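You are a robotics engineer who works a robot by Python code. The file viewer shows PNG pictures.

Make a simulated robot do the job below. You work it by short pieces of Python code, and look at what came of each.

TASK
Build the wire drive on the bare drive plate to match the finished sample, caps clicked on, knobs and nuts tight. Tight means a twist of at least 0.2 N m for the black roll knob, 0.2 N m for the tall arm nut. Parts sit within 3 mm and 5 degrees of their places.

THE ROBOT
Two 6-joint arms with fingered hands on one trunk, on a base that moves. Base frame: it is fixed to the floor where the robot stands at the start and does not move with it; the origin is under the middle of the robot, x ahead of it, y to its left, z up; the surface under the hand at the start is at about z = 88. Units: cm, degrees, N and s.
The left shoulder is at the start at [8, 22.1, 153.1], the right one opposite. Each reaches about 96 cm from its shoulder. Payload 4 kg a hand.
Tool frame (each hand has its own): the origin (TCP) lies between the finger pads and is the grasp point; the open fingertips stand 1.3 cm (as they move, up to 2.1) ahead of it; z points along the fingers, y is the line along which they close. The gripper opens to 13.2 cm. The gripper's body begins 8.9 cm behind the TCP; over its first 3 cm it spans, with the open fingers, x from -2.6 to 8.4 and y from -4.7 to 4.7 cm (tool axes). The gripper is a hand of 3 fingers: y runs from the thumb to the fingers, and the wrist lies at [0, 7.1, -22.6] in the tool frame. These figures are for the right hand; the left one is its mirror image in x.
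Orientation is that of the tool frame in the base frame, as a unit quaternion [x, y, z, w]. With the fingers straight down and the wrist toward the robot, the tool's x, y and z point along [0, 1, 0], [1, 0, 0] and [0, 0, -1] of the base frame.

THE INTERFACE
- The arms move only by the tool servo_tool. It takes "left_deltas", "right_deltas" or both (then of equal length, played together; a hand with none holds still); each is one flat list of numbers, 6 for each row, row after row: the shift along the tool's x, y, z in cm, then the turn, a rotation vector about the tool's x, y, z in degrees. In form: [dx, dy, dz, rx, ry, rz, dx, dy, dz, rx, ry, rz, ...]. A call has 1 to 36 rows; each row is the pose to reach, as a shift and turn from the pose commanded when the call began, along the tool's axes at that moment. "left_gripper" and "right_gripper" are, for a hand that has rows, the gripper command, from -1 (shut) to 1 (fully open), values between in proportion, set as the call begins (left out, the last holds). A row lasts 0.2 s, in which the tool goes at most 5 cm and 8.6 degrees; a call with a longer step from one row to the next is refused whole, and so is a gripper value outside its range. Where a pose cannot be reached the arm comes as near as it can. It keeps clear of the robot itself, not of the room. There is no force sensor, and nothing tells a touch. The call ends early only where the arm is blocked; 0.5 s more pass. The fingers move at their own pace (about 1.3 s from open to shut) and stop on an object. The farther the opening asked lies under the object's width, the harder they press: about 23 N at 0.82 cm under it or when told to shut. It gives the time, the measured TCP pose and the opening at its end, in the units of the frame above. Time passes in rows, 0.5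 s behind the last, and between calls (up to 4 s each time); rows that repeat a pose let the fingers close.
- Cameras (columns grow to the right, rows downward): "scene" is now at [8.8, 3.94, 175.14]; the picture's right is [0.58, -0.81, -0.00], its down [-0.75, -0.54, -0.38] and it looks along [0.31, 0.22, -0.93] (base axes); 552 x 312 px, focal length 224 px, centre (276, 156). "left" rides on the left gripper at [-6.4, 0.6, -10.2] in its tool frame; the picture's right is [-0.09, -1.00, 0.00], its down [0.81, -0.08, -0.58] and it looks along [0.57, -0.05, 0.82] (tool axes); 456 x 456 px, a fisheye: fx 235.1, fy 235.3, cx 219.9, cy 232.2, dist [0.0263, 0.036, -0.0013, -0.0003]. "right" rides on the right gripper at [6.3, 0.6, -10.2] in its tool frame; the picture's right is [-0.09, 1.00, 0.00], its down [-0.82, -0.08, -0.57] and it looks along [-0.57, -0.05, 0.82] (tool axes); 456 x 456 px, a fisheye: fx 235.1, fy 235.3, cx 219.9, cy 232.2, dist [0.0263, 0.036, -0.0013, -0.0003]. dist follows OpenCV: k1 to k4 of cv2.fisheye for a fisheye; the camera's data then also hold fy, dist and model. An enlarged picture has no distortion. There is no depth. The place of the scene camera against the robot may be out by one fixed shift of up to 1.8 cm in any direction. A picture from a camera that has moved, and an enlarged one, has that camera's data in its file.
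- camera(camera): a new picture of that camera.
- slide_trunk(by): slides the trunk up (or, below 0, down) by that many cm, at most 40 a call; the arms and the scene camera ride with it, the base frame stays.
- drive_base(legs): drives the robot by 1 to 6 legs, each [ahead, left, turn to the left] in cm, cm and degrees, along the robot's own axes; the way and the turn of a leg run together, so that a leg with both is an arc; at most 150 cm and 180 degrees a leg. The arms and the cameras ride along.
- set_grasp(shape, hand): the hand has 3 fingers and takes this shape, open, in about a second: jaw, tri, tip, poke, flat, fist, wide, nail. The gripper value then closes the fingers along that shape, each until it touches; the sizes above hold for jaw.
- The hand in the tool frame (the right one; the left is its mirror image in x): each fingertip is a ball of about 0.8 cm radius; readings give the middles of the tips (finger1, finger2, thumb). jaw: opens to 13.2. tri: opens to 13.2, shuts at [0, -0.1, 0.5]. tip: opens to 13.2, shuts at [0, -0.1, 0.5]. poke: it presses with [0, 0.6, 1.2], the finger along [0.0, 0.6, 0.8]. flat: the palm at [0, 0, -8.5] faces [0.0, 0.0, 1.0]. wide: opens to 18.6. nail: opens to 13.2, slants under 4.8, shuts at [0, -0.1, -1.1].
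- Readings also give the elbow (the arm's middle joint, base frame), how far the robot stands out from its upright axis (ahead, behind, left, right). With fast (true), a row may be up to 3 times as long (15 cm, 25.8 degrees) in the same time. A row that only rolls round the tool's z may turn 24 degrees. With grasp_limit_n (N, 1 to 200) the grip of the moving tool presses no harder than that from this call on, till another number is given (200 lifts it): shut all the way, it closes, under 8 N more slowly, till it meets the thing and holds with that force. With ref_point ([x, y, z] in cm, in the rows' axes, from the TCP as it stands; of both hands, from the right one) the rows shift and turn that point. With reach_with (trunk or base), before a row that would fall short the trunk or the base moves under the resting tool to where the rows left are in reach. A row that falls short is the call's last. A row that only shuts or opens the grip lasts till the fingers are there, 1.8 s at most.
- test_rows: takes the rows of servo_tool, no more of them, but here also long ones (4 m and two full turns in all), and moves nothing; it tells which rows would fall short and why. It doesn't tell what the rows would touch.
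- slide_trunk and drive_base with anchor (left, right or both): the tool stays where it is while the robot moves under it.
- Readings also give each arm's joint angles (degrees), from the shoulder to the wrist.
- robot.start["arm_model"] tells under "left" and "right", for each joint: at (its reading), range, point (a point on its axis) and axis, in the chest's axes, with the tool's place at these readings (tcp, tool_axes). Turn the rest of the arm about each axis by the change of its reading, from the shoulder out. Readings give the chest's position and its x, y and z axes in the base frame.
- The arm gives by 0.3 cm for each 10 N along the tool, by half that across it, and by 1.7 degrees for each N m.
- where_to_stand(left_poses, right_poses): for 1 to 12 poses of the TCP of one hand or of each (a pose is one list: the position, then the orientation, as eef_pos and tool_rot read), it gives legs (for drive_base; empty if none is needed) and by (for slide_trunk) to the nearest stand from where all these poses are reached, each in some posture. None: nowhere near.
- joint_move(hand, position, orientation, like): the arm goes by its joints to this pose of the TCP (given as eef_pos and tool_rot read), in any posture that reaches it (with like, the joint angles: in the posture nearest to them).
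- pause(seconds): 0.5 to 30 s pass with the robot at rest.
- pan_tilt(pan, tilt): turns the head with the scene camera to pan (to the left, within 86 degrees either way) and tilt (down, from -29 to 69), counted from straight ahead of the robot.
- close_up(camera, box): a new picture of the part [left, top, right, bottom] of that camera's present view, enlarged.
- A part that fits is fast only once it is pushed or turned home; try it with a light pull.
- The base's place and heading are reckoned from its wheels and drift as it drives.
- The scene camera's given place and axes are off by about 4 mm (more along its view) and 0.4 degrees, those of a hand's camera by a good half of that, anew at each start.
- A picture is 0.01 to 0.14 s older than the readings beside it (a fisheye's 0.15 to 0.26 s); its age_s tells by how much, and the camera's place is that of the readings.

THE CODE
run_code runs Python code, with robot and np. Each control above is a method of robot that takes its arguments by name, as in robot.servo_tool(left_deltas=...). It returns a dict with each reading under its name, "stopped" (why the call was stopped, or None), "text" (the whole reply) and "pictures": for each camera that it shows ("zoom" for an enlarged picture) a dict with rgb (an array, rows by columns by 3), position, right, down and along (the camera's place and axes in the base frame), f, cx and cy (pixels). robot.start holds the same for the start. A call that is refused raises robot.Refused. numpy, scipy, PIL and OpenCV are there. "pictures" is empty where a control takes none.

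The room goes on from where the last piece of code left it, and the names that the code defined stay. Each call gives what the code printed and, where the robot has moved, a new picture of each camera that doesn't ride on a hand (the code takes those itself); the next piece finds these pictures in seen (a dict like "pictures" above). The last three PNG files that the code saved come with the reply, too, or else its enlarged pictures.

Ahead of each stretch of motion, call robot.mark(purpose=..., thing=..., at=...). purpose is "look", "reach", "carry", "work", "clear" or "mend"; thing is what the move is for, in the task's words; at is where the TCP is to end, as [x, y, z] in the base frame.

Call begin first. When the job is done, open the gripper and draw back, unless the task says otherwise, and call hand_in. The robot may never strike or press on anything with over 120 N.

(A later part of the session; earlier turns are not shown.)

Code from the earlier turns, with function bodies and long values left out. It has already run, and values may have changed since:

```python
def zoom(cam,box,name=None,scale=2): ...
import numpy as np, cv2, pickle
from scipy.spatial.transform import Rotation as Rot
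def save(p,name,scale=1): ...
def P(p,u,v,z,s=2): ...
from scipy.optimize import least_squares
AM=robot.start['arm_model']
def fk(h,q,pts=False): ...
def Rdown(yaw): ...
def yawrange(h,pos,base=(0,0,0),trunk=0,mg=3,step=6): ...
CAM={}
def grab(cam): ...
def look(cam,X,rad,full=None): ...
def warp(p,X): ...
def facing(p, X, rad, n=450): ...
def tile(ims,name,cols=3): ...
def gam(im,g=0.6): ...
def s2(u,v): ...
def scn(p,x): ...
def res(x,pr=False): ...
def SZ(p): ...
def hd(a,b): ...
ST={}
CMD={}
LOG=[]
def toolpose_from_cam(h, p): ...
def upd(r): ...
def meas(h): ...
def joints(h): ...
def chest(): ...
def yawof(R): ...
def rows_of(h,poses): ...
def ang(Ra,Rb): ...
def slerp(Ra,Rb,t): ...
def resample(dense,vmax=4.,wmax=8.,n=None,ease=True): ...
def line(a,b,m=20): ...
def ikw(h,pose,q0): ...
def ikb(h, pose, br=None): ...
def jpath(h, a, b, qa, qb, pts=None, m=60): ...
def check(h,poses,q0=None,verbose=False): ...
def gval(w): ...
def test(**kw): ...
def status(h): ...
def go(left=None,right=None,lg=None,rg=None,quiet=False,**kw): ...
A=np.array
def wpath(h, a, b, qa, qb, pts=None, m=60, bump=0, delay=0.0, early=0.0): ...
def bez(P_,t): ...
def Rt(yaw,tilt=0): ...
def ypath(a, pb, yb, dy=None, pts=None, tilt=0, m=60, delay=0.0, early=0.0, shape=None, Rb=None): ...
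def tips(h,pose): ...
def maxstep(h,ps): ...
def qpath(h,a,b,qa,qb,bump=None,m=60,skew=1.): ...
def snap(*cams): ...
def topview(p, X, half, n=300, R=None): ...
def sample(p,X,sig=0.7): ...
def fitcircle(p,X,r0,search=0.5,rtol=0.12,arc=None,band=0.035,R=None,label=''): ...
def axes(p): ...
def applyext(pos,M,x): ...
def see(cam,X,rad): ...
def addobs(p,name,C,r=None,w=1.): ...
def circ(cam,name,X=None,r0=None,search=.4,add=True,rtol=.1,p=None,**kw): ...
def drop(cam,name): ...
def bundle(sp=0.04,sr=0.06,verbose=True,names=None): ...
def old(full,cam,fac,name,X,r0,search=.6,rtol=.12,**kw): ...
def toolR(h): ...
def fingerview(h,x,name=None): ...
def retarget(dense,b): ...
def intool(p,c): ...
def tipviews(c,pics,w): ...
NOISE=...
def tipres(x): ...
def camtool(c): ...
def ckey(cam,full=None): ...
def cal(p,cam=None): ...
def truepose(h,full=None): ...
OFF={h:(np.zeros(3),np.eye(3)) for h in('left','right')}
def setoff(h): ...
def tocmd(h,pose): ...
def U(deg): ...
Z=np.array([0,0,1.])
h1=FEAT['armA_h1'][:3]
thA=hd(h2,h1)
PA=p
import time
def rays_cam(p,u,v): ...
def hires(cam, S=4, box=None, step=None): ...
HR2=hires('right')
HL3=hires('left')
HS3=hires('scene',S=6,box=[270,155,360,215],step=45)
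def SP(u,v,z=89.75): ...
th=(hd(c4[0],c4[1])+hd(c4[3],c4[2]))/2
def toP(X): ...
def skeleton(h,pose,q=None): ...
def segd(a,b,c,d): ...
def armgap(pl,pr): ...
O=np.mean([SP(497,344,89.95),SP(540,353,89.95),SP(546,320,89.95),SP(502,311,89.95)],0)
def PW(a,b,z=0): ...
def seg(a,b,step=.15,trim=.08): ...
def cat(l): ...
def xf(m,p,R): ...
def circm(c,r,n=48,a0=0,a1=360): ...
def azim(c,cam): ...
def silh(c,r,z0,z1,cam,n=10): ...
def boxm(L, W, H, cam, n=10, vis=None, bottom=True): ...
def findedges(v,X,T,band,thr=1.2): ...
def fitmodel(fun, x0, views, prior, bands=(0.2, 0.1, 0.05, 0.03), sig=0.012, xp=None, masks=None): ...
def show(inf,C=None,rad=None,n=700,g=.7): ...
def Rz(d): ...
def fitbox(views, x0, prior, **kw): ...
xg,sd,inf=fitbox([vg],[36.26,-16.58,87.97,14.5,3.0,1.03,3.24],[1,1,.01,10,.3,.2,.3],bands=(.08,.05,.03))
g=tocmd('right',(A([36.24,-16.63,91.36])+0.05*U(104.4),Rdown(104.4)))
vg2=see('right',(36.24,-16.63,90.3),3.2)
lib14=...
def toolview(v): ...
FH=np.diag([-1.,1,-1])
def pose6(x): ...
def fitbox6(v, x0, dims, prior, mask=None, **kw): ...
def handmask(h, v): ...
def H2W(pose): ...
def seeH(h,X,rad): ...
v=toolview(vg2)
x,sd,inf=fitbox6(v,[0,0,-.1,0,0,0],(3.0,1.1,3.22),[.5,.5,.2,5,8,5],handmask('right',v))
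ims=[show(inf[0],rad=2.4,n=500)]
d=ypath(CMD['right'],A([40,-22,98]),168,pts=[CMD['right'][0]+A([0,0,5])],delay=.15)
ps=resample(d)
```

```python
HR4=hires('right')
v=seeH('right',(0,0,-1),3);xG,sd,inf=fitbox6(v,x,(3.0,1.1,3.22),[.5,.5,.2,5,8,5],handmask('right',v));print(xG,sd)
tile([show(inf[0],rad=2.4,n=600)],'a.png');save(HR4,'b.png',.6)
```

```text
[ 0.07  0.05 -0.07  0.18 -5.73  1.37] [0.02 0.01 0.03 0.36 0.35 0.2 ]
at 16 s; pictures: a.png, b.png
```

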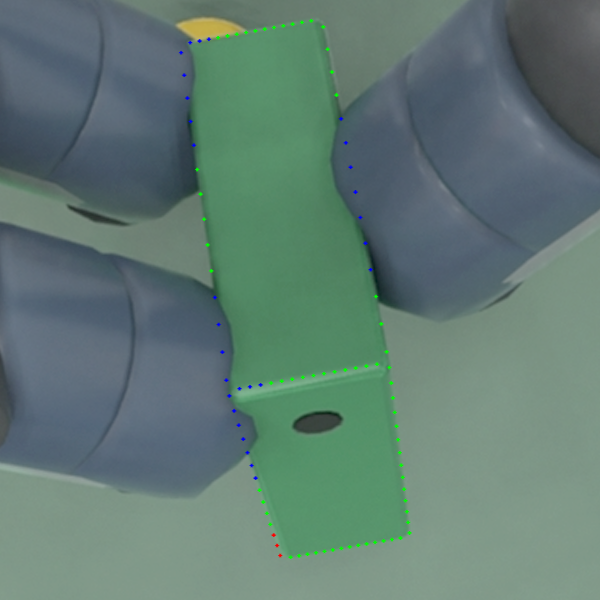

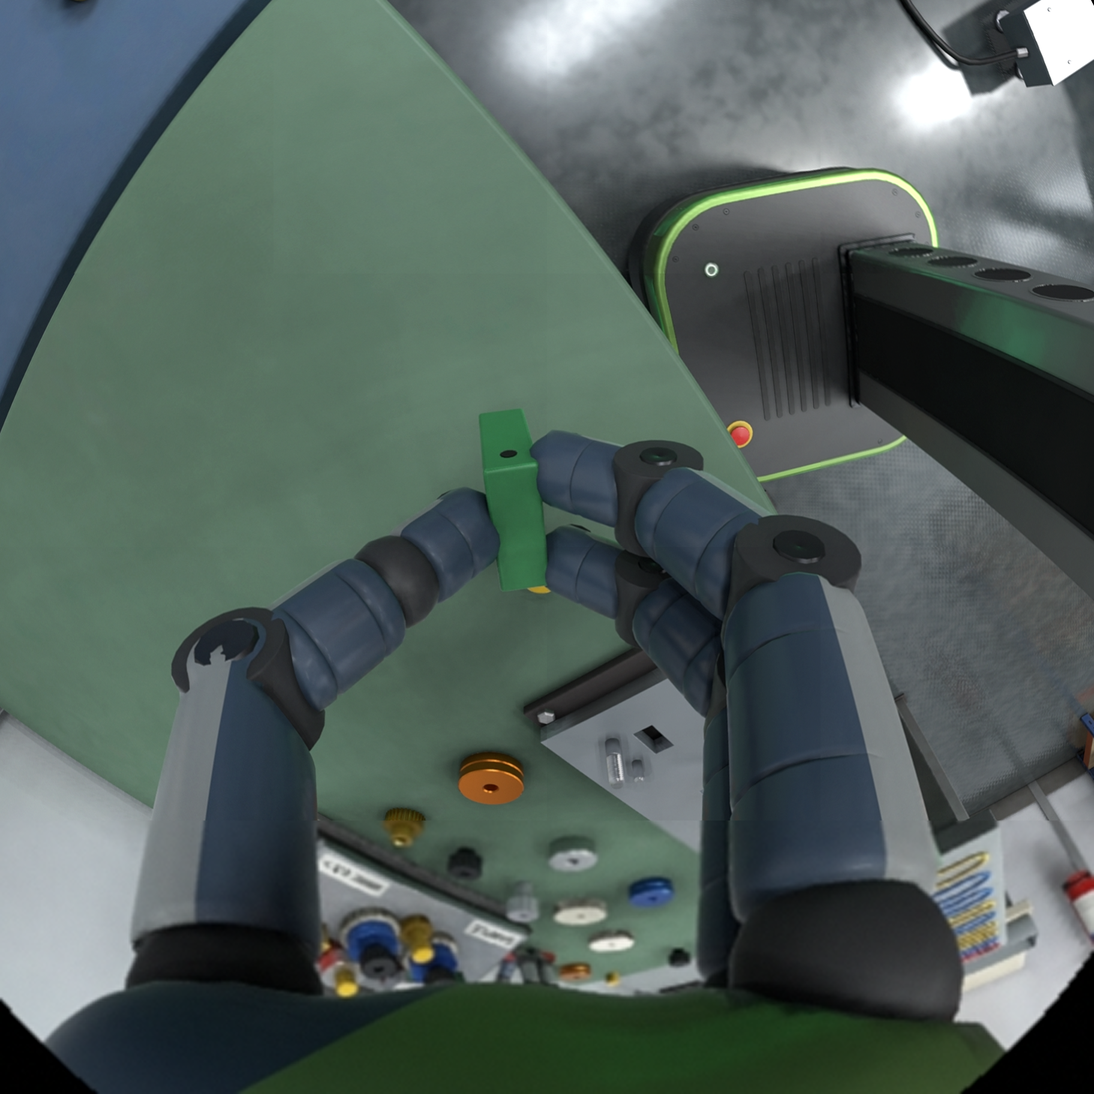

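```python
robot.mark(purpose='carry',thing='red arm',at=[39.8,-0.6,91.5])
d=ypath(CMD['left'],PW(-4,4,8),203,pts=[CMD['left'][0]+A([0,0,8]),A([48,36,99]),A([41,20,99])],delay=.1)
ps=resample(d);print(len(ps),check('left',ps)[0],maxstep('left',ps))
r=go(left=ps);print(ST['left_fingertips'])
```

```text
13 14.192426648794026 (np.float64(3.53), np.float64(1.82))
left t 19.8 pos [37.82  9.71 98.16] yaw 203.2 err [-0.09 -0.21  0.21] rot err [0.09 0.35 0.16] w 2.03 q [-33, -15, 0, 120, -33, -81, -126] chest z 153.14
[[-1.27, 1.73, 0.49], [1.18, 1.76, 0.33], [0.03, -1.81, 0.44]]
at 20 s; pictures: scene
```

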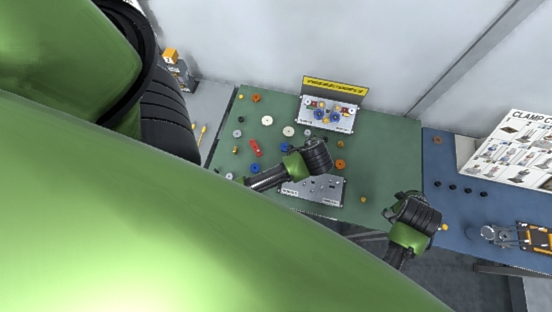

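```python
HL5=hires('left');save(HL5['rgb'][:1400],'a.png',.7)
grab('right');v=seeH('right',(0,0,-1),3);xG,sd,inf=fitbox6(v,xG,(3.0,1.1,3.22),[.5,.5,.2,5,8,5],handmask('right',v));print(xG,sd)
grab('scene');zz=zoom('scene',[195,85,315,200],'c.png');zz5=cal(zz,'scene')
```

```text
[ 0.07  0.04 -0.06  0.19 -5.43  1.35] [0.02 0.01 0.03 0.36 0.35 0.2 ]
at 20 s; pictures: a.png, c.png
```

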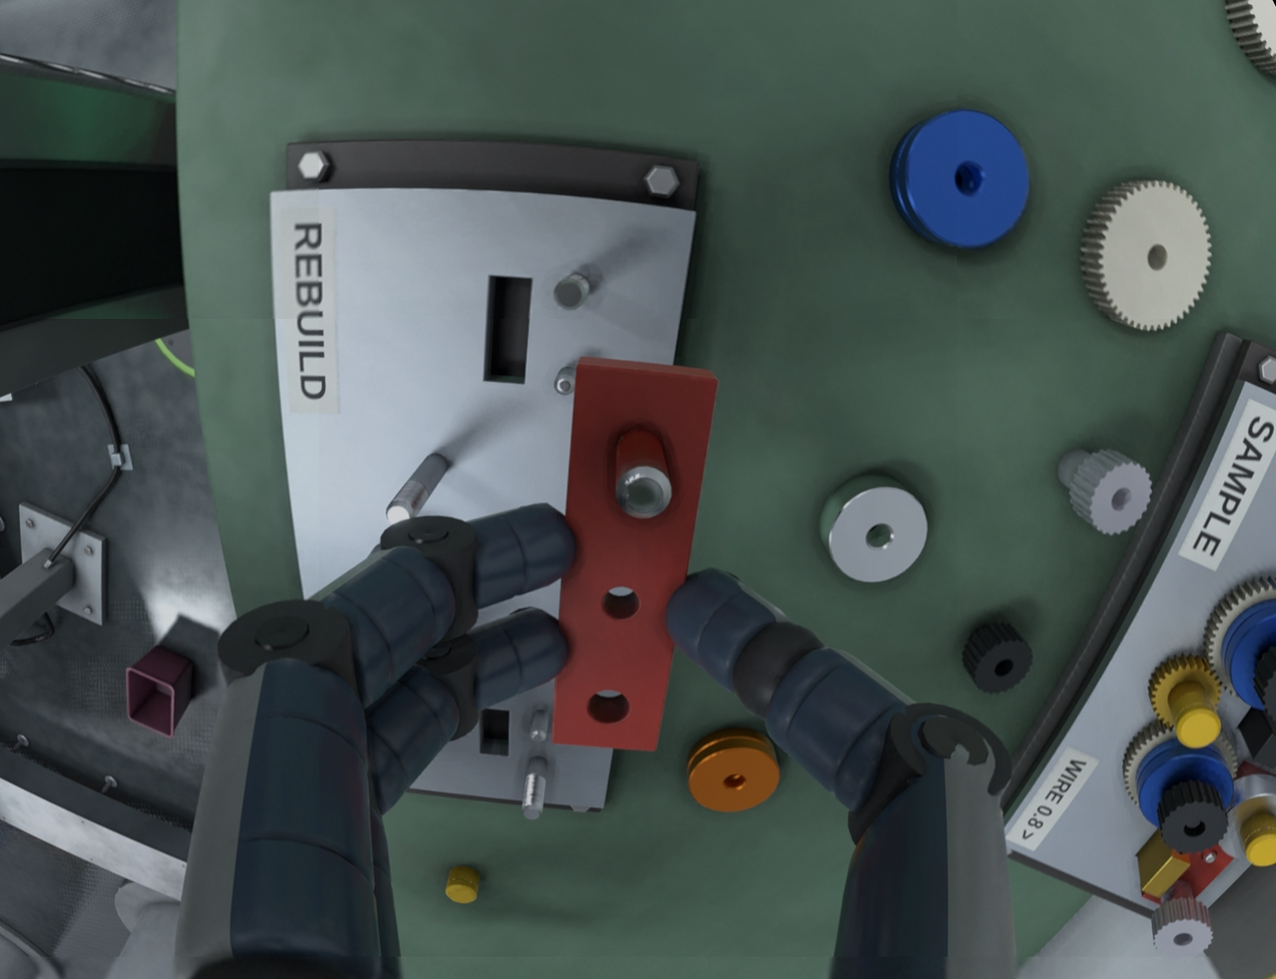

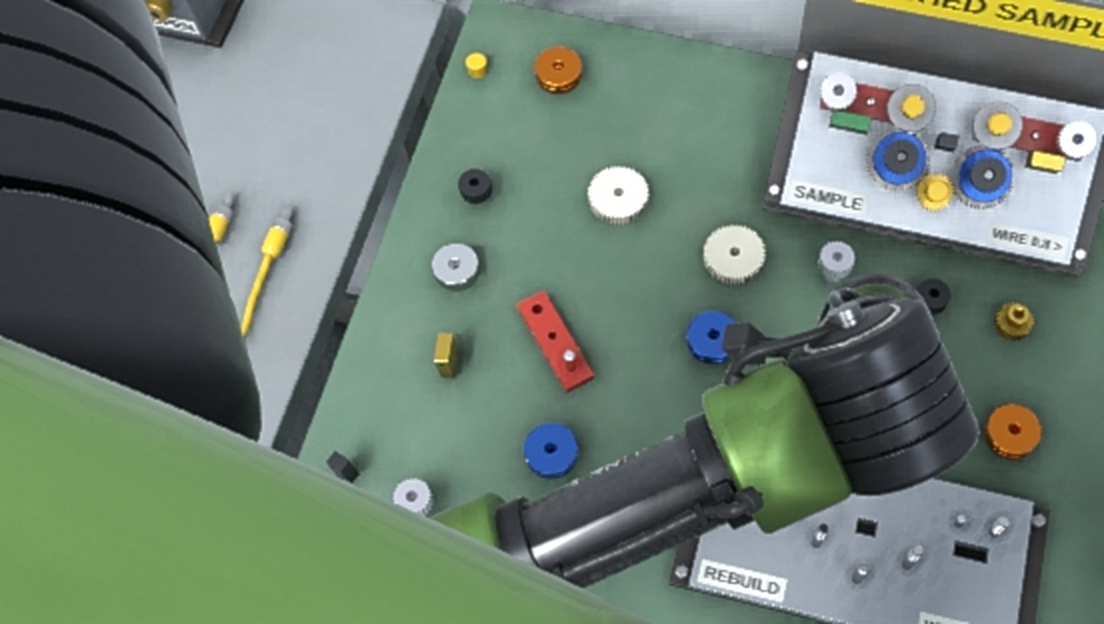

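```python
HS5=hires('scene',S=6,box=[205,85,295,190],step=35)
lib15=r'''
PN=['x','y','z','th','a0','a1','b0','b1','Cha','Chb','La','Lha','Lb','Lhb','Ra','Rha','Rb','Rhb','lab0','lab1','lab2','lab3',
    'studa','studb','studr','studh','pina','pinb','pinr','pinh','rolla','rollb','rollr','rollh','pnb','pnr','pnh']
def postlist(d):
    return dict(studL=(-d['studa'],d['studb'],d['studr'],d['studh']),studR=(d['studa'],d['studb'],d['studr'],d['studh']),
      pinL=(-d['pina'],d['pinb'],d['pinr'],d['pinh']),pinR=(d['pina'],d['pinb'],d['pinr'],d['pinh']),
      rollL=(-d['rolla'],d['rollb'],d['rollr'],d['rollh']),rollR=(d['rolla'],d['rollb'],d['rollr'],d['rollh']),pinion=(0,d['pnb'],d['pnr'],d['pnh']))
def rectm(a0,a1,b0,b1,na,nb,z=0):
    C=[(a0,b0,z),(a1,b0,z),(a1,b1,z),(a0,b1,z)];return cat([seg(C[i],C[(i+1)%4],[na,nb][i%2]) for i in range(4)])
def platem(d,cam,skip=()):
    l=[rectm(d['a0'],d['a1'],d['b0'],d['b1'],50,26),rectm(-d['lab1'],-d['lab0'],d['lab2'],d['lab3'],12,5),rectm(d['lab0'],d['lab1'],d['lab2'],d['lab3'],12,5)]
    if 'C' not in skip: l.append(rectm(-d['Cha'],d['Cha'],-d['Chb'],d['Chb'],8,7))
    for s in 'LR':
        if s not in skip: l.append(rectm(d[s+'a']-d[s+'ha'],d[s+'a']+d[s+'ha'],d[s+'b']-d[s+'hb'],d[s+'b']+d[s+'hb'],12,7))
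    for n,(a,b,r,h) in postlist(d).items():
        if n in skip: continue
        c=np.array([a,b,0.]);az=azim(c,cam)
        l+=[silh(c,r,.1,h-.2,cam,10),circm(c,r,6,az-60,az+60),circm(c+Z*h,r-.1,12)]
    return cat(l)
def shifted(m,v,n):
    # moves the model as a camera error n (shift, turn in degrees) would
    R=Rot.from_rotvec(-np.radians(n[3:])).as_matrix();c=v['position'];return (m[0]-c-n[:3])@R.T+c,m[1]@R.T
def worldmask(h,v,extra=()):
    pm,Mm=camtool(h);R=axes(v)@Mm.T;p=v['position']-R@pm;Rh=R@FH
    vv=toolview(v);f=handmask(h,vv);c=vv['position']
    def g(X):
        Y=(X-p)@Rh;ok=f(Y)
        for lo,hi in extra:
            d=Y-c;t0=(np.array(lo)-c)/d;t1=(np.array(hi)-c)/d
            ok&=~((np.minimum(t0,t1).max(1)<np.maximum(t0,t1).min(1))&(np.minimum(t0,t1).max(1)<1))
        return ok
    return g
def fitplate(views,masks,free,skips=None,bands=(.25,.12,.06,.03),n0=None):
    x0=np.r_[[PL[n] for n in PN],np.zeros(6*len(views)) if n0 is None else n0];n=len(PN)
    pri=np.r_[[free.get(k,0) for k in PN],np.tile([.07]*3+[.07]*3,len(views))]
    def fun(x,k):
        d=dict(zip(PN,x));R=Rz(d['th']);v=views[k]
        return shifted(xf(platem(d,R.T@(v['position']-x[:3]),skips[k] if skips else ()),x[:3],R),v,x[n+6*k:n+6*k+6])
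    xp=x0.copy();xp[n:]=0
    x,sd,inf=fitmodel(fun,x0,views,pri,bands=bands,masks=masks,xp=xp)
    return dict(zip(PN,x)),x[n:].reshape(-1,6),dict(zip(PN,sd)),inf
def PW(a,b,z=0): return np.array([PL['x'],PL['y'],PL['z']])+Rz(PL['th'])@np.array([a,b,z],float)
def W2P(X): return (np.asarray(X)-PW(0,0,0))@Rz(PL['th'])
'''
open('lib15.py','w').write(lib15);exec(lib15)
PL=dict(zip(PN,[O[0],O[1],89.95,th,-11.47,11.47,-7.22,4.75,.72,.57,-7.6,1.52,0,.58,7.58,1.23,0,.58,4.82,11.02,-6.85,-5.14,9.03,1.85,.4,2.85,6.43,1.85,.3,1.25,3.3,-2.0,.4,3.9,-3.92,.4,2.75]))
vL=cal(HL5);mL=worldmask('left',vL,[((-3.9,-1.3,-1.6),(4.7,1.3,-.3))])
vR4=cal(HR4);mR4=worldmask('right',vR4,[((-1.6,-.9,-3.4),(1.6,.6,0))])
sv=ST['right_fingertips'];ST['right_fingertips']=LOG[2]['right_fingertips'];vR2=cal(HR2);mR2=worldmask('right',vR2);ST['right_fingertips']=sv
vS=cal(HS3)
PV=[vL,vR4,vR2,vS];PM=[mL,mR4,mR2,None]
t=time.time();d,N,sd,inf=fitplate(PV,PM,dict(x=.3,y=.3,z=.3,th=.5));print(time.time()-t,[round(d[k],3) for k in PN[:4]]);print(N)
PL=d;d,N,sd,inf=fitplate(PV,PM,{**{k:.1 for k in PN},'th':.5},bands=(.1,.05,.03),n0=N.ravel());PL=d
print({k:(round(float(d[k]),3),round(float(sd[k]),3)) for k in PN});print(N)
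tile([show(i,n=800) for i in inf],'a.png',2)
```

```text
7.526230573654175 [np.float64(35.784), np.float64(4.819), np.float64(89.849), np.float64(291.722)]
[[-0.1  -0.03  0.04  0.01  0.06  0.01]
 [ 0.08  0.07 -0.   -0.03 -0.01  0.01]
 [-0.04 -0.07  0.03  0.02 -0.   -0.03]
 [ 0.05  0.02 -0.06  0.04 -0.03 -0.04]]
{'x': (35.775, 0.04), 'y': (4.861, 0.041), 'z': (89.783, 0.048), 'th': (291.755, 0.045), 'a0': (-11.499, 0.016), 'a1': (11.523, 0.015), 'b0': (-7.213, 0.017), 'b1': (4.805, 0.015), 'Cha': (0.722, 0.015), 'Chb': (0.612, 0.014), 'La': (-7.621, 0.013), 'Lha': (1.518, 0.008), 'Lb': (0.032, 0.016), 'Lhb': (0.595, 0.006), 'Ra': (7.613, 0.019), 'Rha': (1.225, 0.016), 'Rb': (0.004, 0.017), 'Rhb': (0.576, 0.01), 'lab0': (4.812, 0.019), 'lab1': (11.011, 0.02), 'lab2': (-6.844, 0.018), 'lab3': (-5.131, 0.018), 'studa': (9.016, 0.013), 'studb': (1.856, 0.016), 'studr': (0.385, 0.006), 'studh': (2.804, 0.028), 'pina': (6.401, 0.012), 'pinb': (1.845, 0.016), 'pinr': (0.296, 0.007), 'pinh': (1.12, 0.021), 'rolla': (3.289, 0.01), 'rollb': (-2.02, 0.016), 'rollr': (0.388, 0.005), 'rollh': (3.983, 0.022), 'pnb': (-3.903, 0.018), 'pnr': (0.395, 0.008), 'pnh': (2.838, 0.024)}
[[-0.1   0.03  0.05  0.04  0.03 -0.03]
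 [ 0.1   0.01 -0.01 -0.04 -0.03 -0.  ]
 [-0.03 -0.11  0.04  0.01  0.01 -0.  ]
 [ 0.04  0.04 -0.05  0.05 -0.02 -0.02]]
at 20 s; pictures: a.png
```

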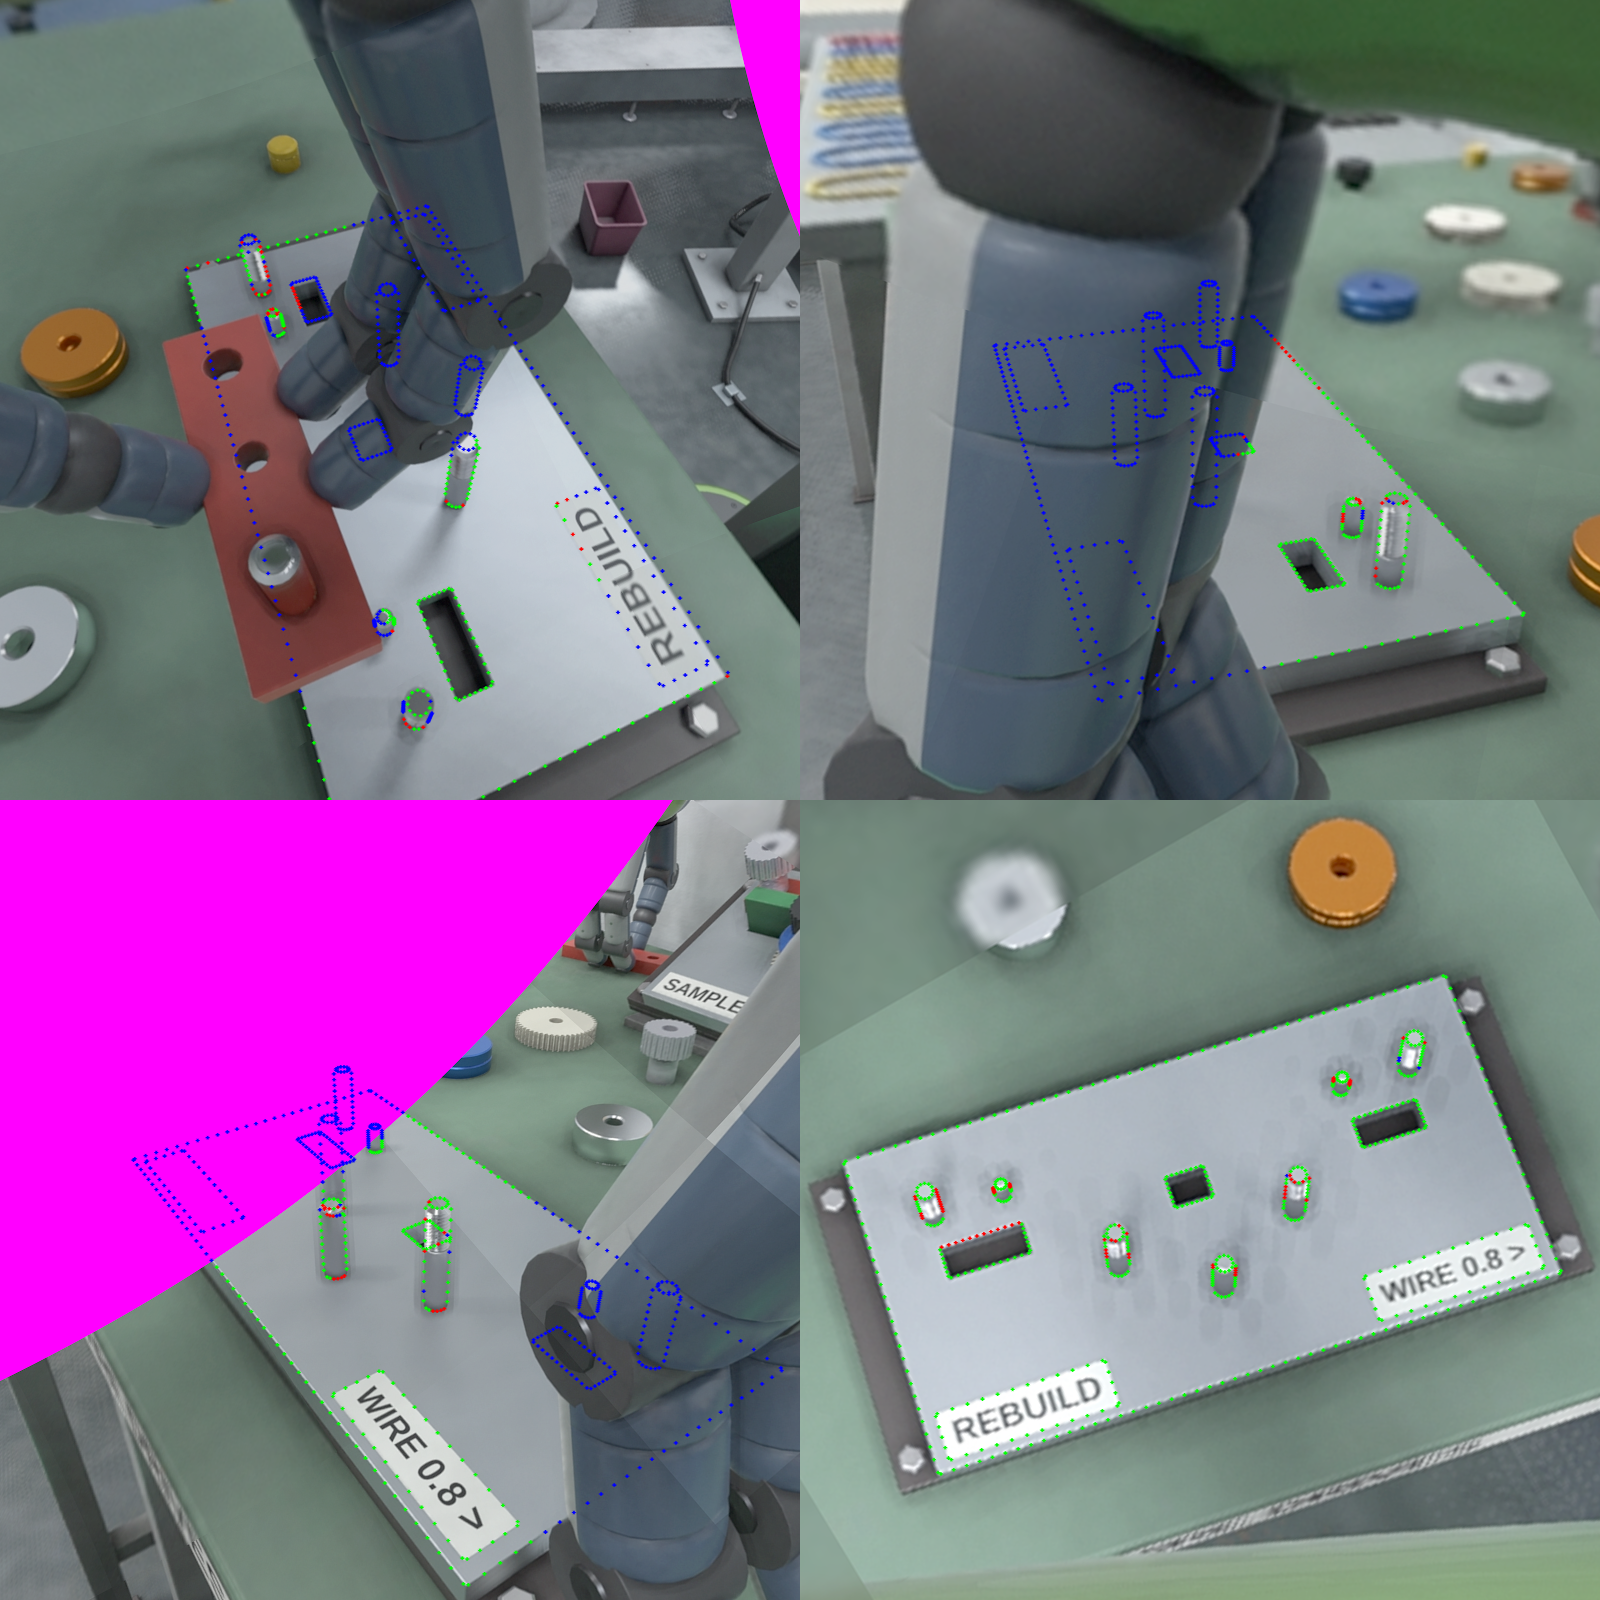

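```python
lib16=r'''
AD=dict(x0=-3.8,x1=4.51,W=2.4,H=1.,r1=.345,r2=.44,h2=-2.6,px=3.11,pr=.39,ph=2.3)
def armm(d,cam,vis=None):
    L=d['x1']-d['x0'];c=np.array([(d['x0']+d['x1'])/2,0,0]);m,vis=boxm(L,d['W'],d['H'],cam-c,22,vis)
    pc=np.array([d['px'],0,0]);az=azim(pc,cam)
    return cat([(m[0]+c,m[1]),circm((0,0,0),d['r1'],24),circm((d['h2'],0,0),d['r2'],24),circm(pc+Z*(d['ph']-.1),d['pr'],20),circm(pc+Z*d['ph'],d['pr']-.1,12),circm(pc,d['pr'],8,az-70,az+70)]),vis
def fitarm(views,poses,priors,masks,free={},**kw):
    K=list(AD);n=len(K);x0=np.r_[[AD[k] for k in K],np.concatenate(poses)];pri=np.r_[[free.get(k,0) for k in K],np.concatenate(priors)]
    vis=[armm(AD,pose6(p)[1].T@(v['position']-pose6(p)[0]))[1] for p,v in zip(poses,views)]
    def fun(x,k):
        p,R=pose6(x[n+6*k:n+6*k+6]);return xf(armm(dict(zip(K,x)),R.T@(views[k]['position']-p),vis[k])[0],p,R)
    x,sd,inf=fitmodel(fun,x0,views,pri,masks=masks,**kw)
    return dict(zip(K,x)),x[n:].reshape(-1,6),sd[n:].reshape(-1,6),inf
'''
open('lib16.py','w').write(lib16);exec(lib16)
PL.update(a0=-11.5,a1=11.5,b0=-7.2,b1=4.8,La=-7.6,Ra=7.6,Lb=0,Rb=0,Lhb=.58,Rhb=.58,Chb=.58,Lha=1.53,Rha=1.23,Cha=.73,lab0=4.8,lab1=11.,lab2=-6.85,lab3=-5.15,studa=9.0,studb=1.85,pina=6.4,pinb=1.85,rolla=3.29,rollb=-2.02,pnb=-3.92,studr=.39,rollr=.39,pnr=.395,rollh=4.0,studh=2.8)
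vH=toolview(HL5);pa=cal(PA)
p3=toolview(HL3)
d,X6,sd,inf=fitarm([pa,vH,p3],[[*h1,thA,0,0],[0,-.05,-.5,0,0,0],[0,-.05,-.5,0,0,0]],[[.2,.2,.01,1,.05,.05],[.5,.5,.3,3,5,5],[.5,.5,.3,3,5,5]],[None,handmask('left',vH),handmask('left',p3)],free=dict(x0=.05,x1=.05,W=.05,r1=.03,r2=.03,px=.05,ph=.3,pr=.03),bands=(.3,.15,.08,.04,.03))
print({k:round(float(v),3) for k,v in d.items()});print(X6,sd)
tile([show(i,n=600) for i in inf],'a.png',3)
```

```text
{'x0': -3.781, 'x1': 4.49, 'W': 2.385, 'H': 1.0, 'r1': 0.35, 'r2': 0.446, 'h2': -2.6, 'px': 3.105, 'pr': 0.396, 'ph': 2.367}
[[ 59.48  38.    88.95 127.2   -0.01   0.  ]
 [  0.04  -0.04  -0.48  -0.26  -0.21   1.81]
 [  0.06  -0.02  -0.57  -0.17   0.39   0.29]] [[0.01 0.01 0.01 0.1  0.05 0.05]
 [0.01 0.   0.02 0.07 0.2  0.17]
 [0.01 0.   0.02 0.06 0.18 0.16]]
at 20 s; pictures: a.png
```

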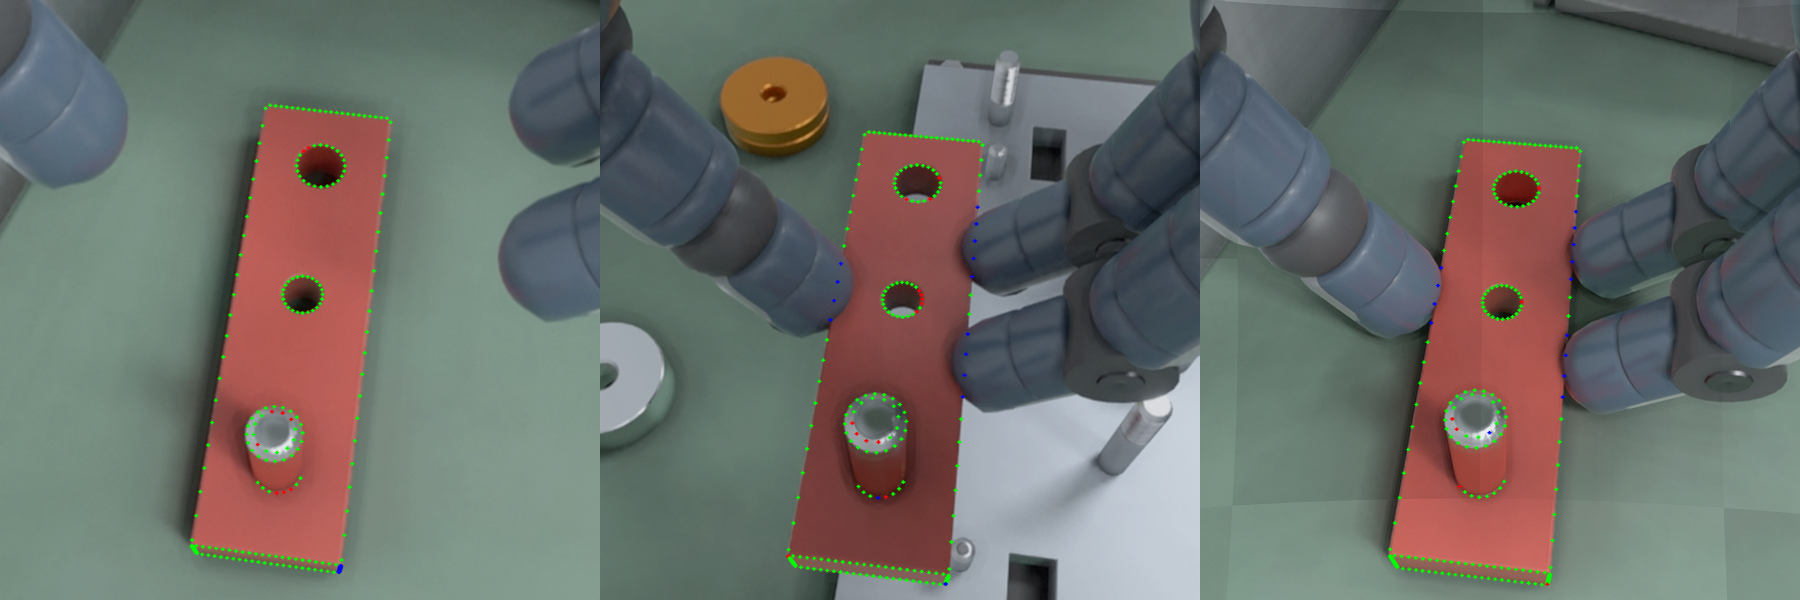

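```python
AD.update(d);AD.update(x0=-3.79,x1=4.5,px=3.11)
lib17=r'''
def locate(h,full,extra=(),skip=(),bands=(.2,.1,.05,.03),mask=None,pr=True):
    # fixes this picture's camera pose on the plate
    k=ckey(h,full);NOISE.pop(k,None);v=cal(full);m=worldmask(h,v,extra) if h!='scene' else None
    mm=m if mask is None else (mask if m is None else (lambda X:m(X)&mask(X,v)))
    x0=np.zeros(6);R=Rz(PL['th']);o=PW(0,0,0);M=xf(platem(PL,R.T@(v['position']-o),skip),o,R)
    x,sd,inf=fitmodel(lambda x,kk:shifted(M,v,x),x0,[v],[.1]*3+[.12]*3,bands=bands,masks=[mm])
    NOISE[k]=np.r_[x[:3],np.radians(x[3:])];i=inf[0];ok=i['w']>0
    if pr: print(h,'cam err',np.round(x,3),'sd',np.round(sd,3),'n',ok.sum(),'inl %.2f'%(np.abs(i['e'][ok])<.02).mean())
    return i
def hand_for(pw,ph):
    # tool pose that puts a part held at ph (frame H) to the world pose pw
    R=pw[1]@ph[1].T;return pw[0]-R@ph[0],R@FH
def part_now(h,ph):
    p,R=H2W(truepose(h));return p+R@ph[0],R@ph[1]
def tiltof(R): return np.degrees(np.array([-R[1,2],R[0,2]]))
'''
open('lib17.py','w').write(lib17);exec(lib17)
ARMBOX=[((-3.9,-1.3,-1.6),(4.7,1.3,-.3)),((2.6,-.5,-.5),(3.6,.5,2))]
i=locate('left',HL5,ARMBOX);setoff('left')
phA=pose6(X6[1])
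def armtarget(side,zb): return (PW(side*6.4,1.85,1+zb),Rz(PL['th']+(180 if side>0 else 0)))
hv=tocmd('left',hand_for(armtarget(1,3.2),phA))
dd=[(bez([CMD['left'][0],hv[0]+A([0,0,3]),hv[0]],t),slerp(CMD['left'][1],hv[1],t)) for t in np.linspace(0,1,40)]
ps=resample(dd,vmax=2.5);print(len(ps),check('left',ps)[0],armgap(hv,CMD['right']))
r=go(left=ps)
```

```text
left cam err [-0.08  0.06  0.24 -0.07  0.12 -0.03] sd [0.02 0.02 0.02 0.06 0.06 0.02] n 263 inl 0.83
left true-cmd [-0.12 -0.19  0.47] [-0.06  0.39  0.08]
7 28.347926954688447 (np.float64(6.7), 8, 8)
left t 21.8 pos [40.19 -0.6  93.98] yaw 202.2 err [ 0.22 -0.32 -0.01] rot err [ 0.25 -0.12  0.23] w 2.04 q [-45, -3, 0, 101, -38, -84, -114] chest z 153.04
at 22 s; pictures: scene
```

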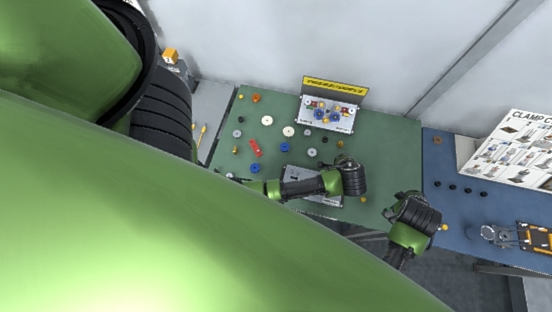

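```python
HL6=hires('left');i=locate('left',HL6,ARMBOX);setoff('left')
vH=toolview(HL6);d,X6b,sd,inf=fitarm([vH],[X6[1]],[[.5,.5,.3,3,5,5]],[handmask('left',vH)],bands=(.1,.05,.03));print(X6b)
phA=pose6(X6b[0]);p,R=part_now('left',phA)
print('h1',W2P(p),'h2',W2P(p+R@A([-2.6,0,0])),'tilt',tiltof(R))
tile([show(i,n=800),show(inf[0],n=800)],'a.png',2)
HR6=hires('right',box=[200,250,330,380],step=65);i2=locate('right',HR6,[((-1.6,-.9,-3.4),(1.6,.6,0))])
vr=cal(HR6);Xw,Tw=xf(armm(AD,R.T@(vr['position']-p))[0],p,R)
tile([show(dict(v=vr,X=Xw,e=0*Xw[:,0],w=1+0*Xw[:,0]),C=PW(8,1.85,2.8),rad=3.5,n=800)],'b.png')
```

```text
left cam err [ 0.01  0.1   0.34 -0.02  0.1  -0.07] sd [0.02 0.02 0.01 0.07 0.07 0.04] n 228 inl 0.80
left true-cmd [ 0.11 -0.19  0.35] [0.15 0.09 0.03]
[[ 0.03 -0.04 -0.54 -0.43  0.53  1.52]]
h1 [6.5  2.06 4.02] h2 [9.1  2.05 4.  ] tilt [0.2 0.5]
right cam err [ 0.07  0.01 -0.01 -0.03 -0.04 -0.04] sd [0.05 0.06 0.06 0.09 0.1  0.09] n 150 inl 0.77
at 22 s; pictures: a.png, b.png
```

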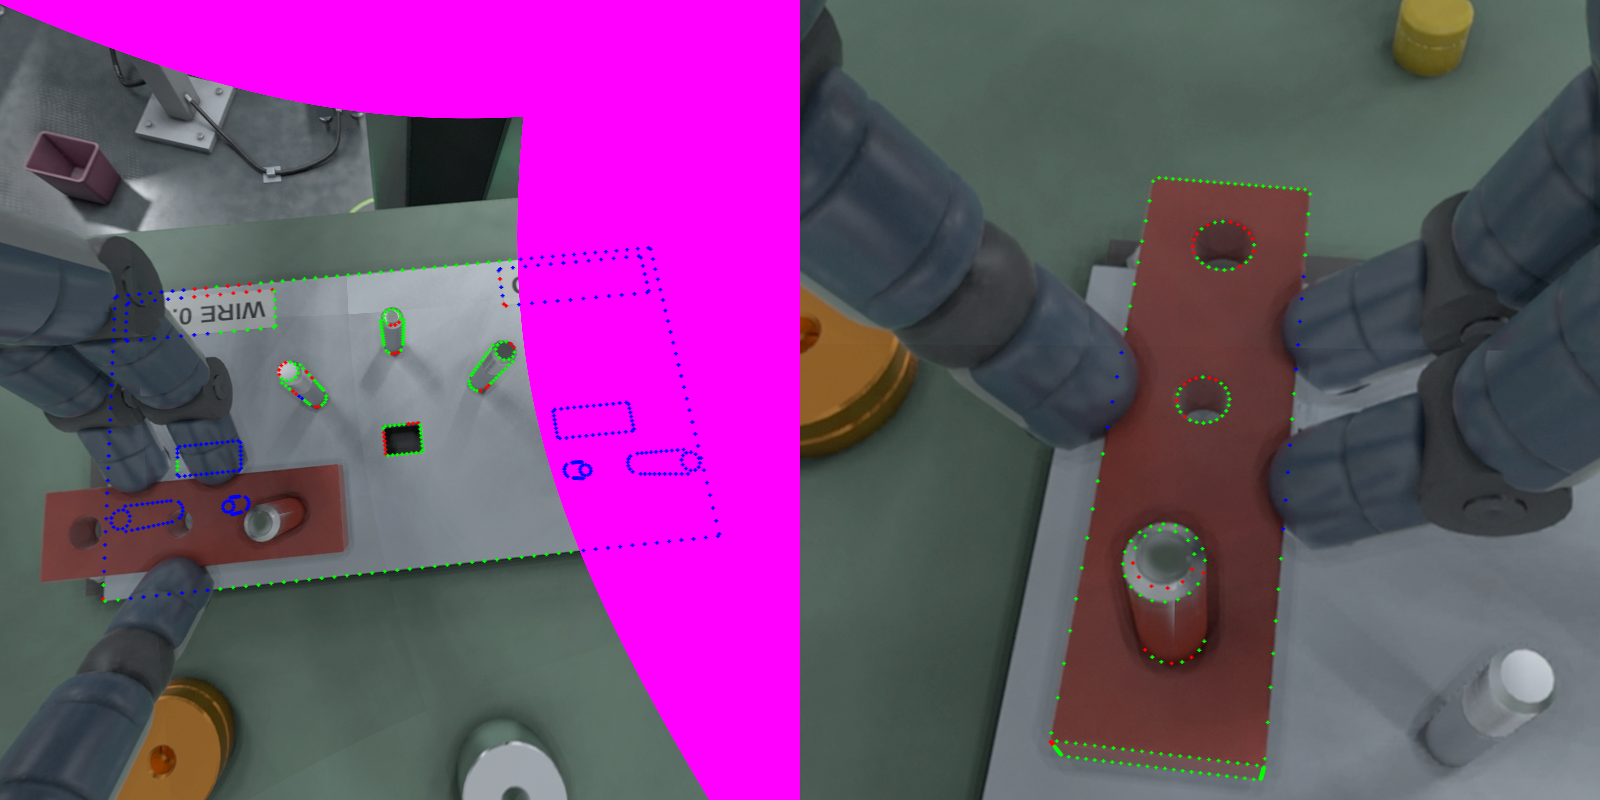

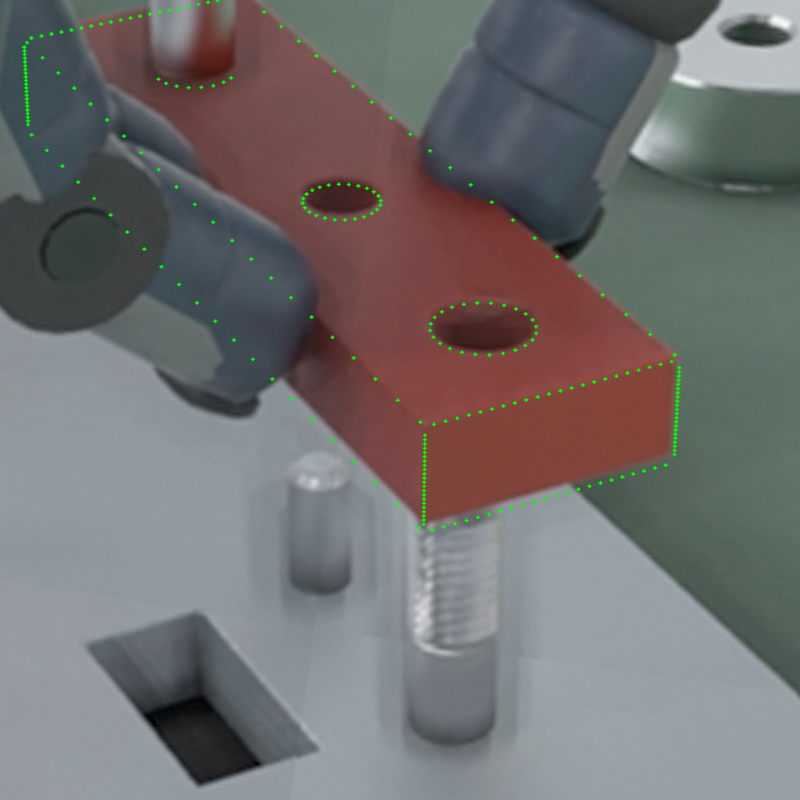

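```python
t0=tocmd('left',hand_for(armtarget(1,3.1),phA));t1=tocmd('left',hand_for(armtarget(1,2.2),phA))
r=go(left=[t0,t0]+resample(line(t0,t1),vmax=.3,ease=False))
```

```text
left t 23.7 pos [39.83 -0.4  93.31] yaw 202.0 err [ 0.1  -0.14  0.14] rot err [ 0.    0.14 -0.14] w 2.04 q [-46, -3, 0, 100, -38, -82, -113] chest z 153.04
at 24 s; pictures: scene
```

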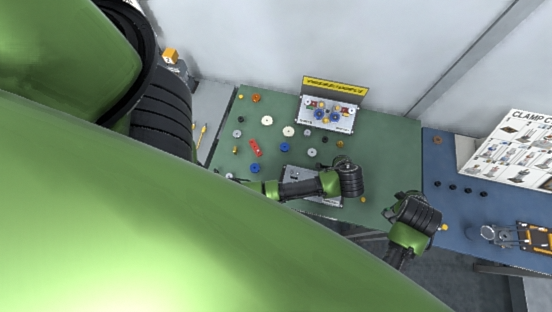

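```python
def armcheck(h,x0,side=None):
    H=hires(h);i=locate(h,H,ARMBOX);setoff(h)
    vH=toolview(H);d,X,sd,inf=fitarm([vH],[x0],[[.5,.5,.3,3,5,5]],[handmask(h,vH)],bands=(.15,.08,.04,.03));print('in hand',X[0])
    ph=pose6(X[0]);p,R=part_now(h,ph);print('h1',W2P(p),'h2',W2P(p+R@A([-2.6,0,0])),'tilt',tiltof(R))
    return H,X[0],ph,i,inf[0]
HL7,xa,phA,i,ia=armcheck('left',X6b[0])
grab('right');sv=facing(see('right',PW(8,1.85,2),3.5),PW(8,1.85,2),3.2,600)
tile([show(ia,n=600),sv],'a.png',2)
```

```text
left cam err [-0.1   0.07  0.31 -0.01  0.06  0.03] sd [0.02 0.02 0.01 0.07 0.06 0.04] n 225 inl 0.79
left true-cmd [ 0.07 -0.13  0.42] [-0.09  0.31 -0.19]
in hand [ 0.03 -0.03 -0.5  -0.3   0.14  2.51]
h1 [6.33 1.82 3.31] h2 [8.93 1.82 3.36] tilt [-1.01 -0.51]
at 24 s; pictures: a.png
```

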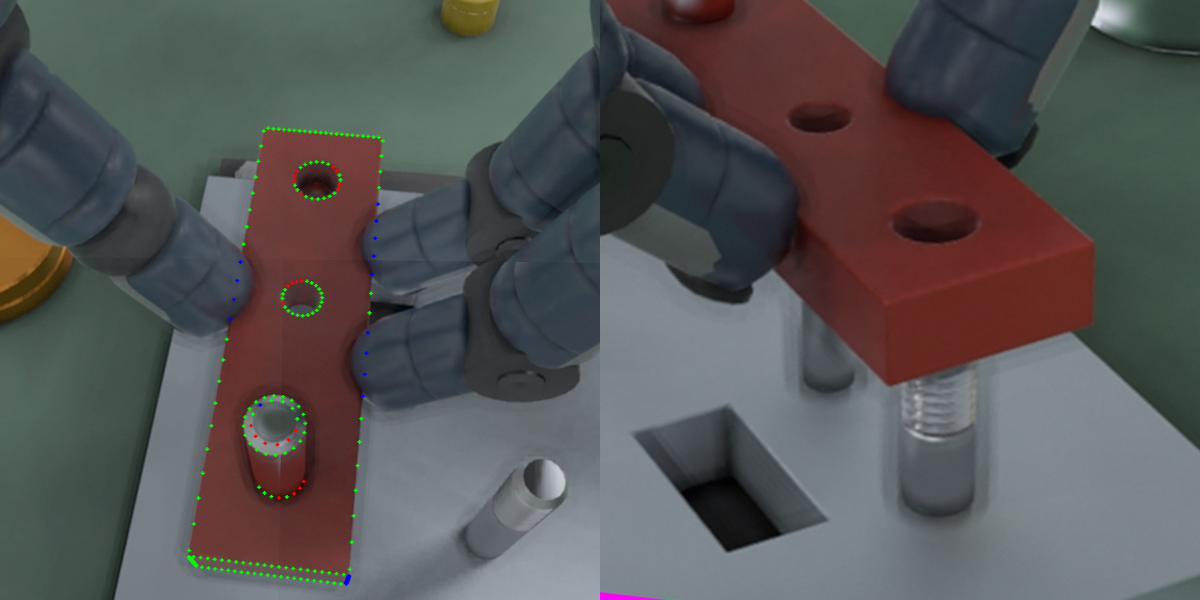

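```python
phA=pose6((xa+X6b[0])/2)
t1=tocmd('left',hand_for((armtarget(1,-.1)[0]-0.025*U(PL['th']),armtarget(1,0)[1]),phA))
r=go(left=resample(line(CMD['left'],t1),vmax=.45))
```

```text
left t 25.6 pos [39.75 -0.49 90.98] yaw 202.0 err [-0.03 -0.19  0.2 ] rot err [-0.15  0.08 -0.29] w 2.04 q [-46, -3, 0, 96, -39, -80, -110] chest z 153.03
at 26 s; pictures: scene
```

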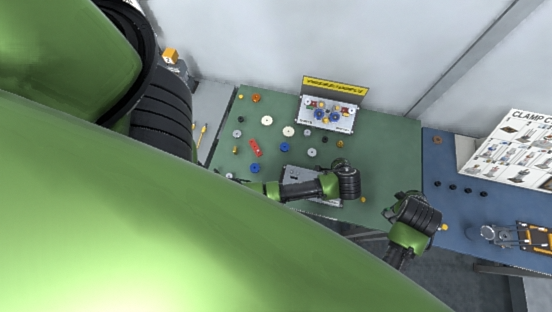

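```python
HL8,xa,phA,i,ia=armcheck('left',xa)
grab('right');sv=facing(see('right',PW(8,1.85,1),3.5),PW(8,1.85,1),3.2,600)
tile([show(ia,n=600),sv],'a.png',2)
```

```text
left cam err [-0.07  0.14  0.49 -0.   -0.05  0.06] sd [0.02 0.01 0.01 0.07 0.07 0.04] n 225 inl 0.73
left true-cmd [ 0.   -0.1   0.64] [-0.   -0.03 -0.34]
in hand [-0.01 -0.03 -0.51 -0.61  0.06  2.65]
h1 [6.36 1.8  1.13] h2 [8.96 1.79 1.16] tilt [-0.4  -0.83]
at 26 s; pictures: a.png
```

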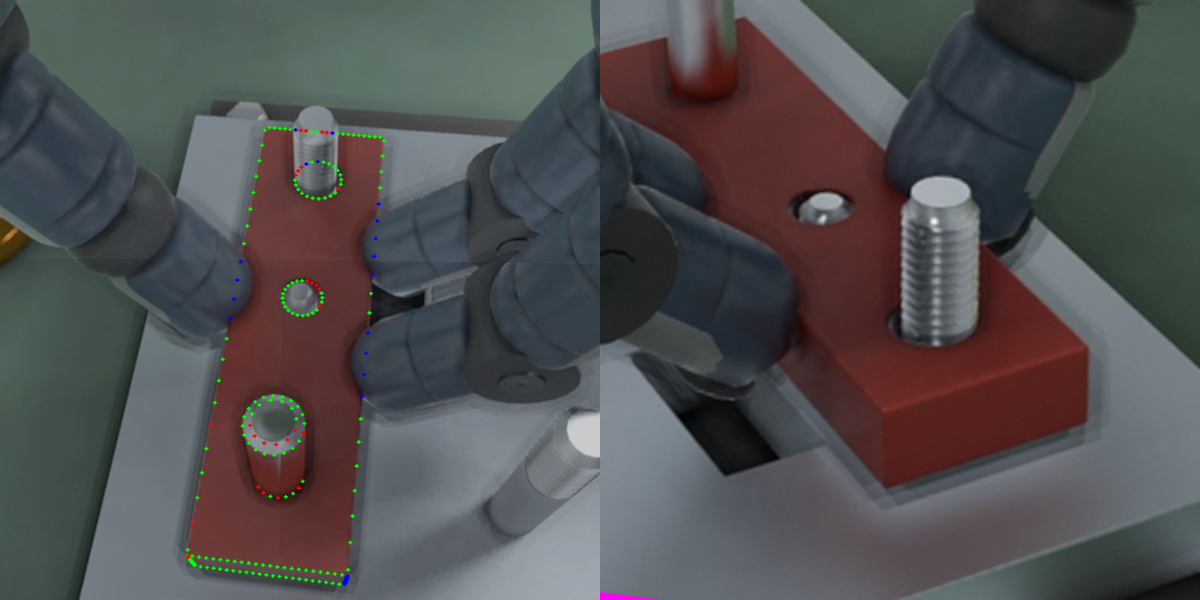

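```python
lib18=r'''
def spinpath(h,a,b,qa,qb,pts=None,m=50,lim=109,wt=.25,s0=0.,s1=1.):
    # J7 blended; the other joints keep the tool near the curve and as upright as the wrist allows
    ch=chest();pa,Ra=fk(h,qa);pb,Rb=fk(h,qb);Ea=a[1]@Ra.T;Eb=b[1]@Rb.T;oa=a[0]-pa;ob=b[0]-pb
    P_=[a[0]]+list(pts or [])+[b[0]];r=np.array(AM[h]['range']);I=[0,1,3,4,5];lo=r[I,0]+3;hi=r[I,1]-3;lo[-1]=-lim
    Q=[];q=qa.copy()
    for t in np.linspace(0,1,m+1):
        s=np.clip((t-s0)/(s1-s0),0,1);q[6]=qa[6]+(qb[6]-qa[6])*s;pd=bez(P_,t)-oa*(1-t)-ob*t;zd=slerp(Ra,Rb,0)[:,2]*(1-t)+Rb[:,2]*t
        def f(y):
            qq=q.copy();qq[I]=y;p,R=fk(h,qq);return np.r_[(p-pd)*[1,1,2],(R[:,2]-zd)*57*wt,(y-q[I])*.02]
        q[I]=least_squares(f,np.clip(q[I],lo+1e-3,hi-1e-3),bounds=(lo,hi)).x;Q.append(q.copy())
    Q=np.array(Q);Q[0]=qa;Q[-1]=qb
    for _ in range(6): Q[1:-1]=(Q[:-2]+2*Q[1:-1]+Q[2:])/4
    out=[]
    for t,q in zip(np.linspace(0,1,m+1),Q):
        p,R=fk(h,q);out.append((p+oa*(1-t)+ob*t,slerp(Ea,Eb,t)@R))
    return out
'''
open('lib18.py','w').write(lib18);exec(lib18)
hs5=cal(HS5);Z5=zz5
def S5(u,v,z): return P(Z5,u,v,z)
loc=dict(capA=S5(476,62,89.5),knobB=S5(474,182,90),prollB=S5(455,263,89.4),blueB=S5(549,448,89.4),nutB=S5(411,496,91),armB_h1=S5(552,335,89),armB_h2=S5(537,309,89),brass=S5(443,348,91.2),black=S5(340,462,91.2))
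for k,v in loc.items(): print(k,v)
F=[circ('scene',n,loc[n],r,search=.3,rtol=.06,p=hs5,band=.06) for n,r in(('armB_h1',.345),('armB_h2',.44),('knobB',.43),('nutB',.43))]
F+=[circ('scene',n,loc[n],r,search=.3,rtol=.03,p=hs5,band=.06) for n,r in(('blueB',1.96),('prollB',1.75))]
tile([f['im'] for f in F],'a.png',3)
tile([gam(facing(hs5,loc[n]-Z*1.3,2.5),.6) for n in('brass','black')],'b.png')
```

```text
capA [51.16 53.65 89.5 ]
knobB [41.62 46.03 90.  ]
prollB [35.17 42.85 89.4 ]
blueB [27.21 27.26 89.4 ]
nutB [18.16 32.65 91.  ]
armB_h1 [34.81 32.89 89.  ]
armB_h2 [35.9  35.22 89.  ]
brass [28.47 38.15 91.2 ]
black [17.1  38.44 91.2 ]
scene armB_h1 [34.82 32.81 89.  ] r 0.309 q 0.47
scene armB_h2 [35.89 35.18 89.  ] r 0.429 q 0.73
scene knobB [41.62 46.   90.  ] r 0.394 q 0.63
scene nutB [18.18 32.6  91.  ] r 0.413 q 0.74
scene blueB [27.25 27.13 89.4 ] r 1.999 q 0.45
scene prollB [35.11 42.79 89.4 ] r 1.808 q 0.37
at 26 s; pictures: a.png, b.png
```

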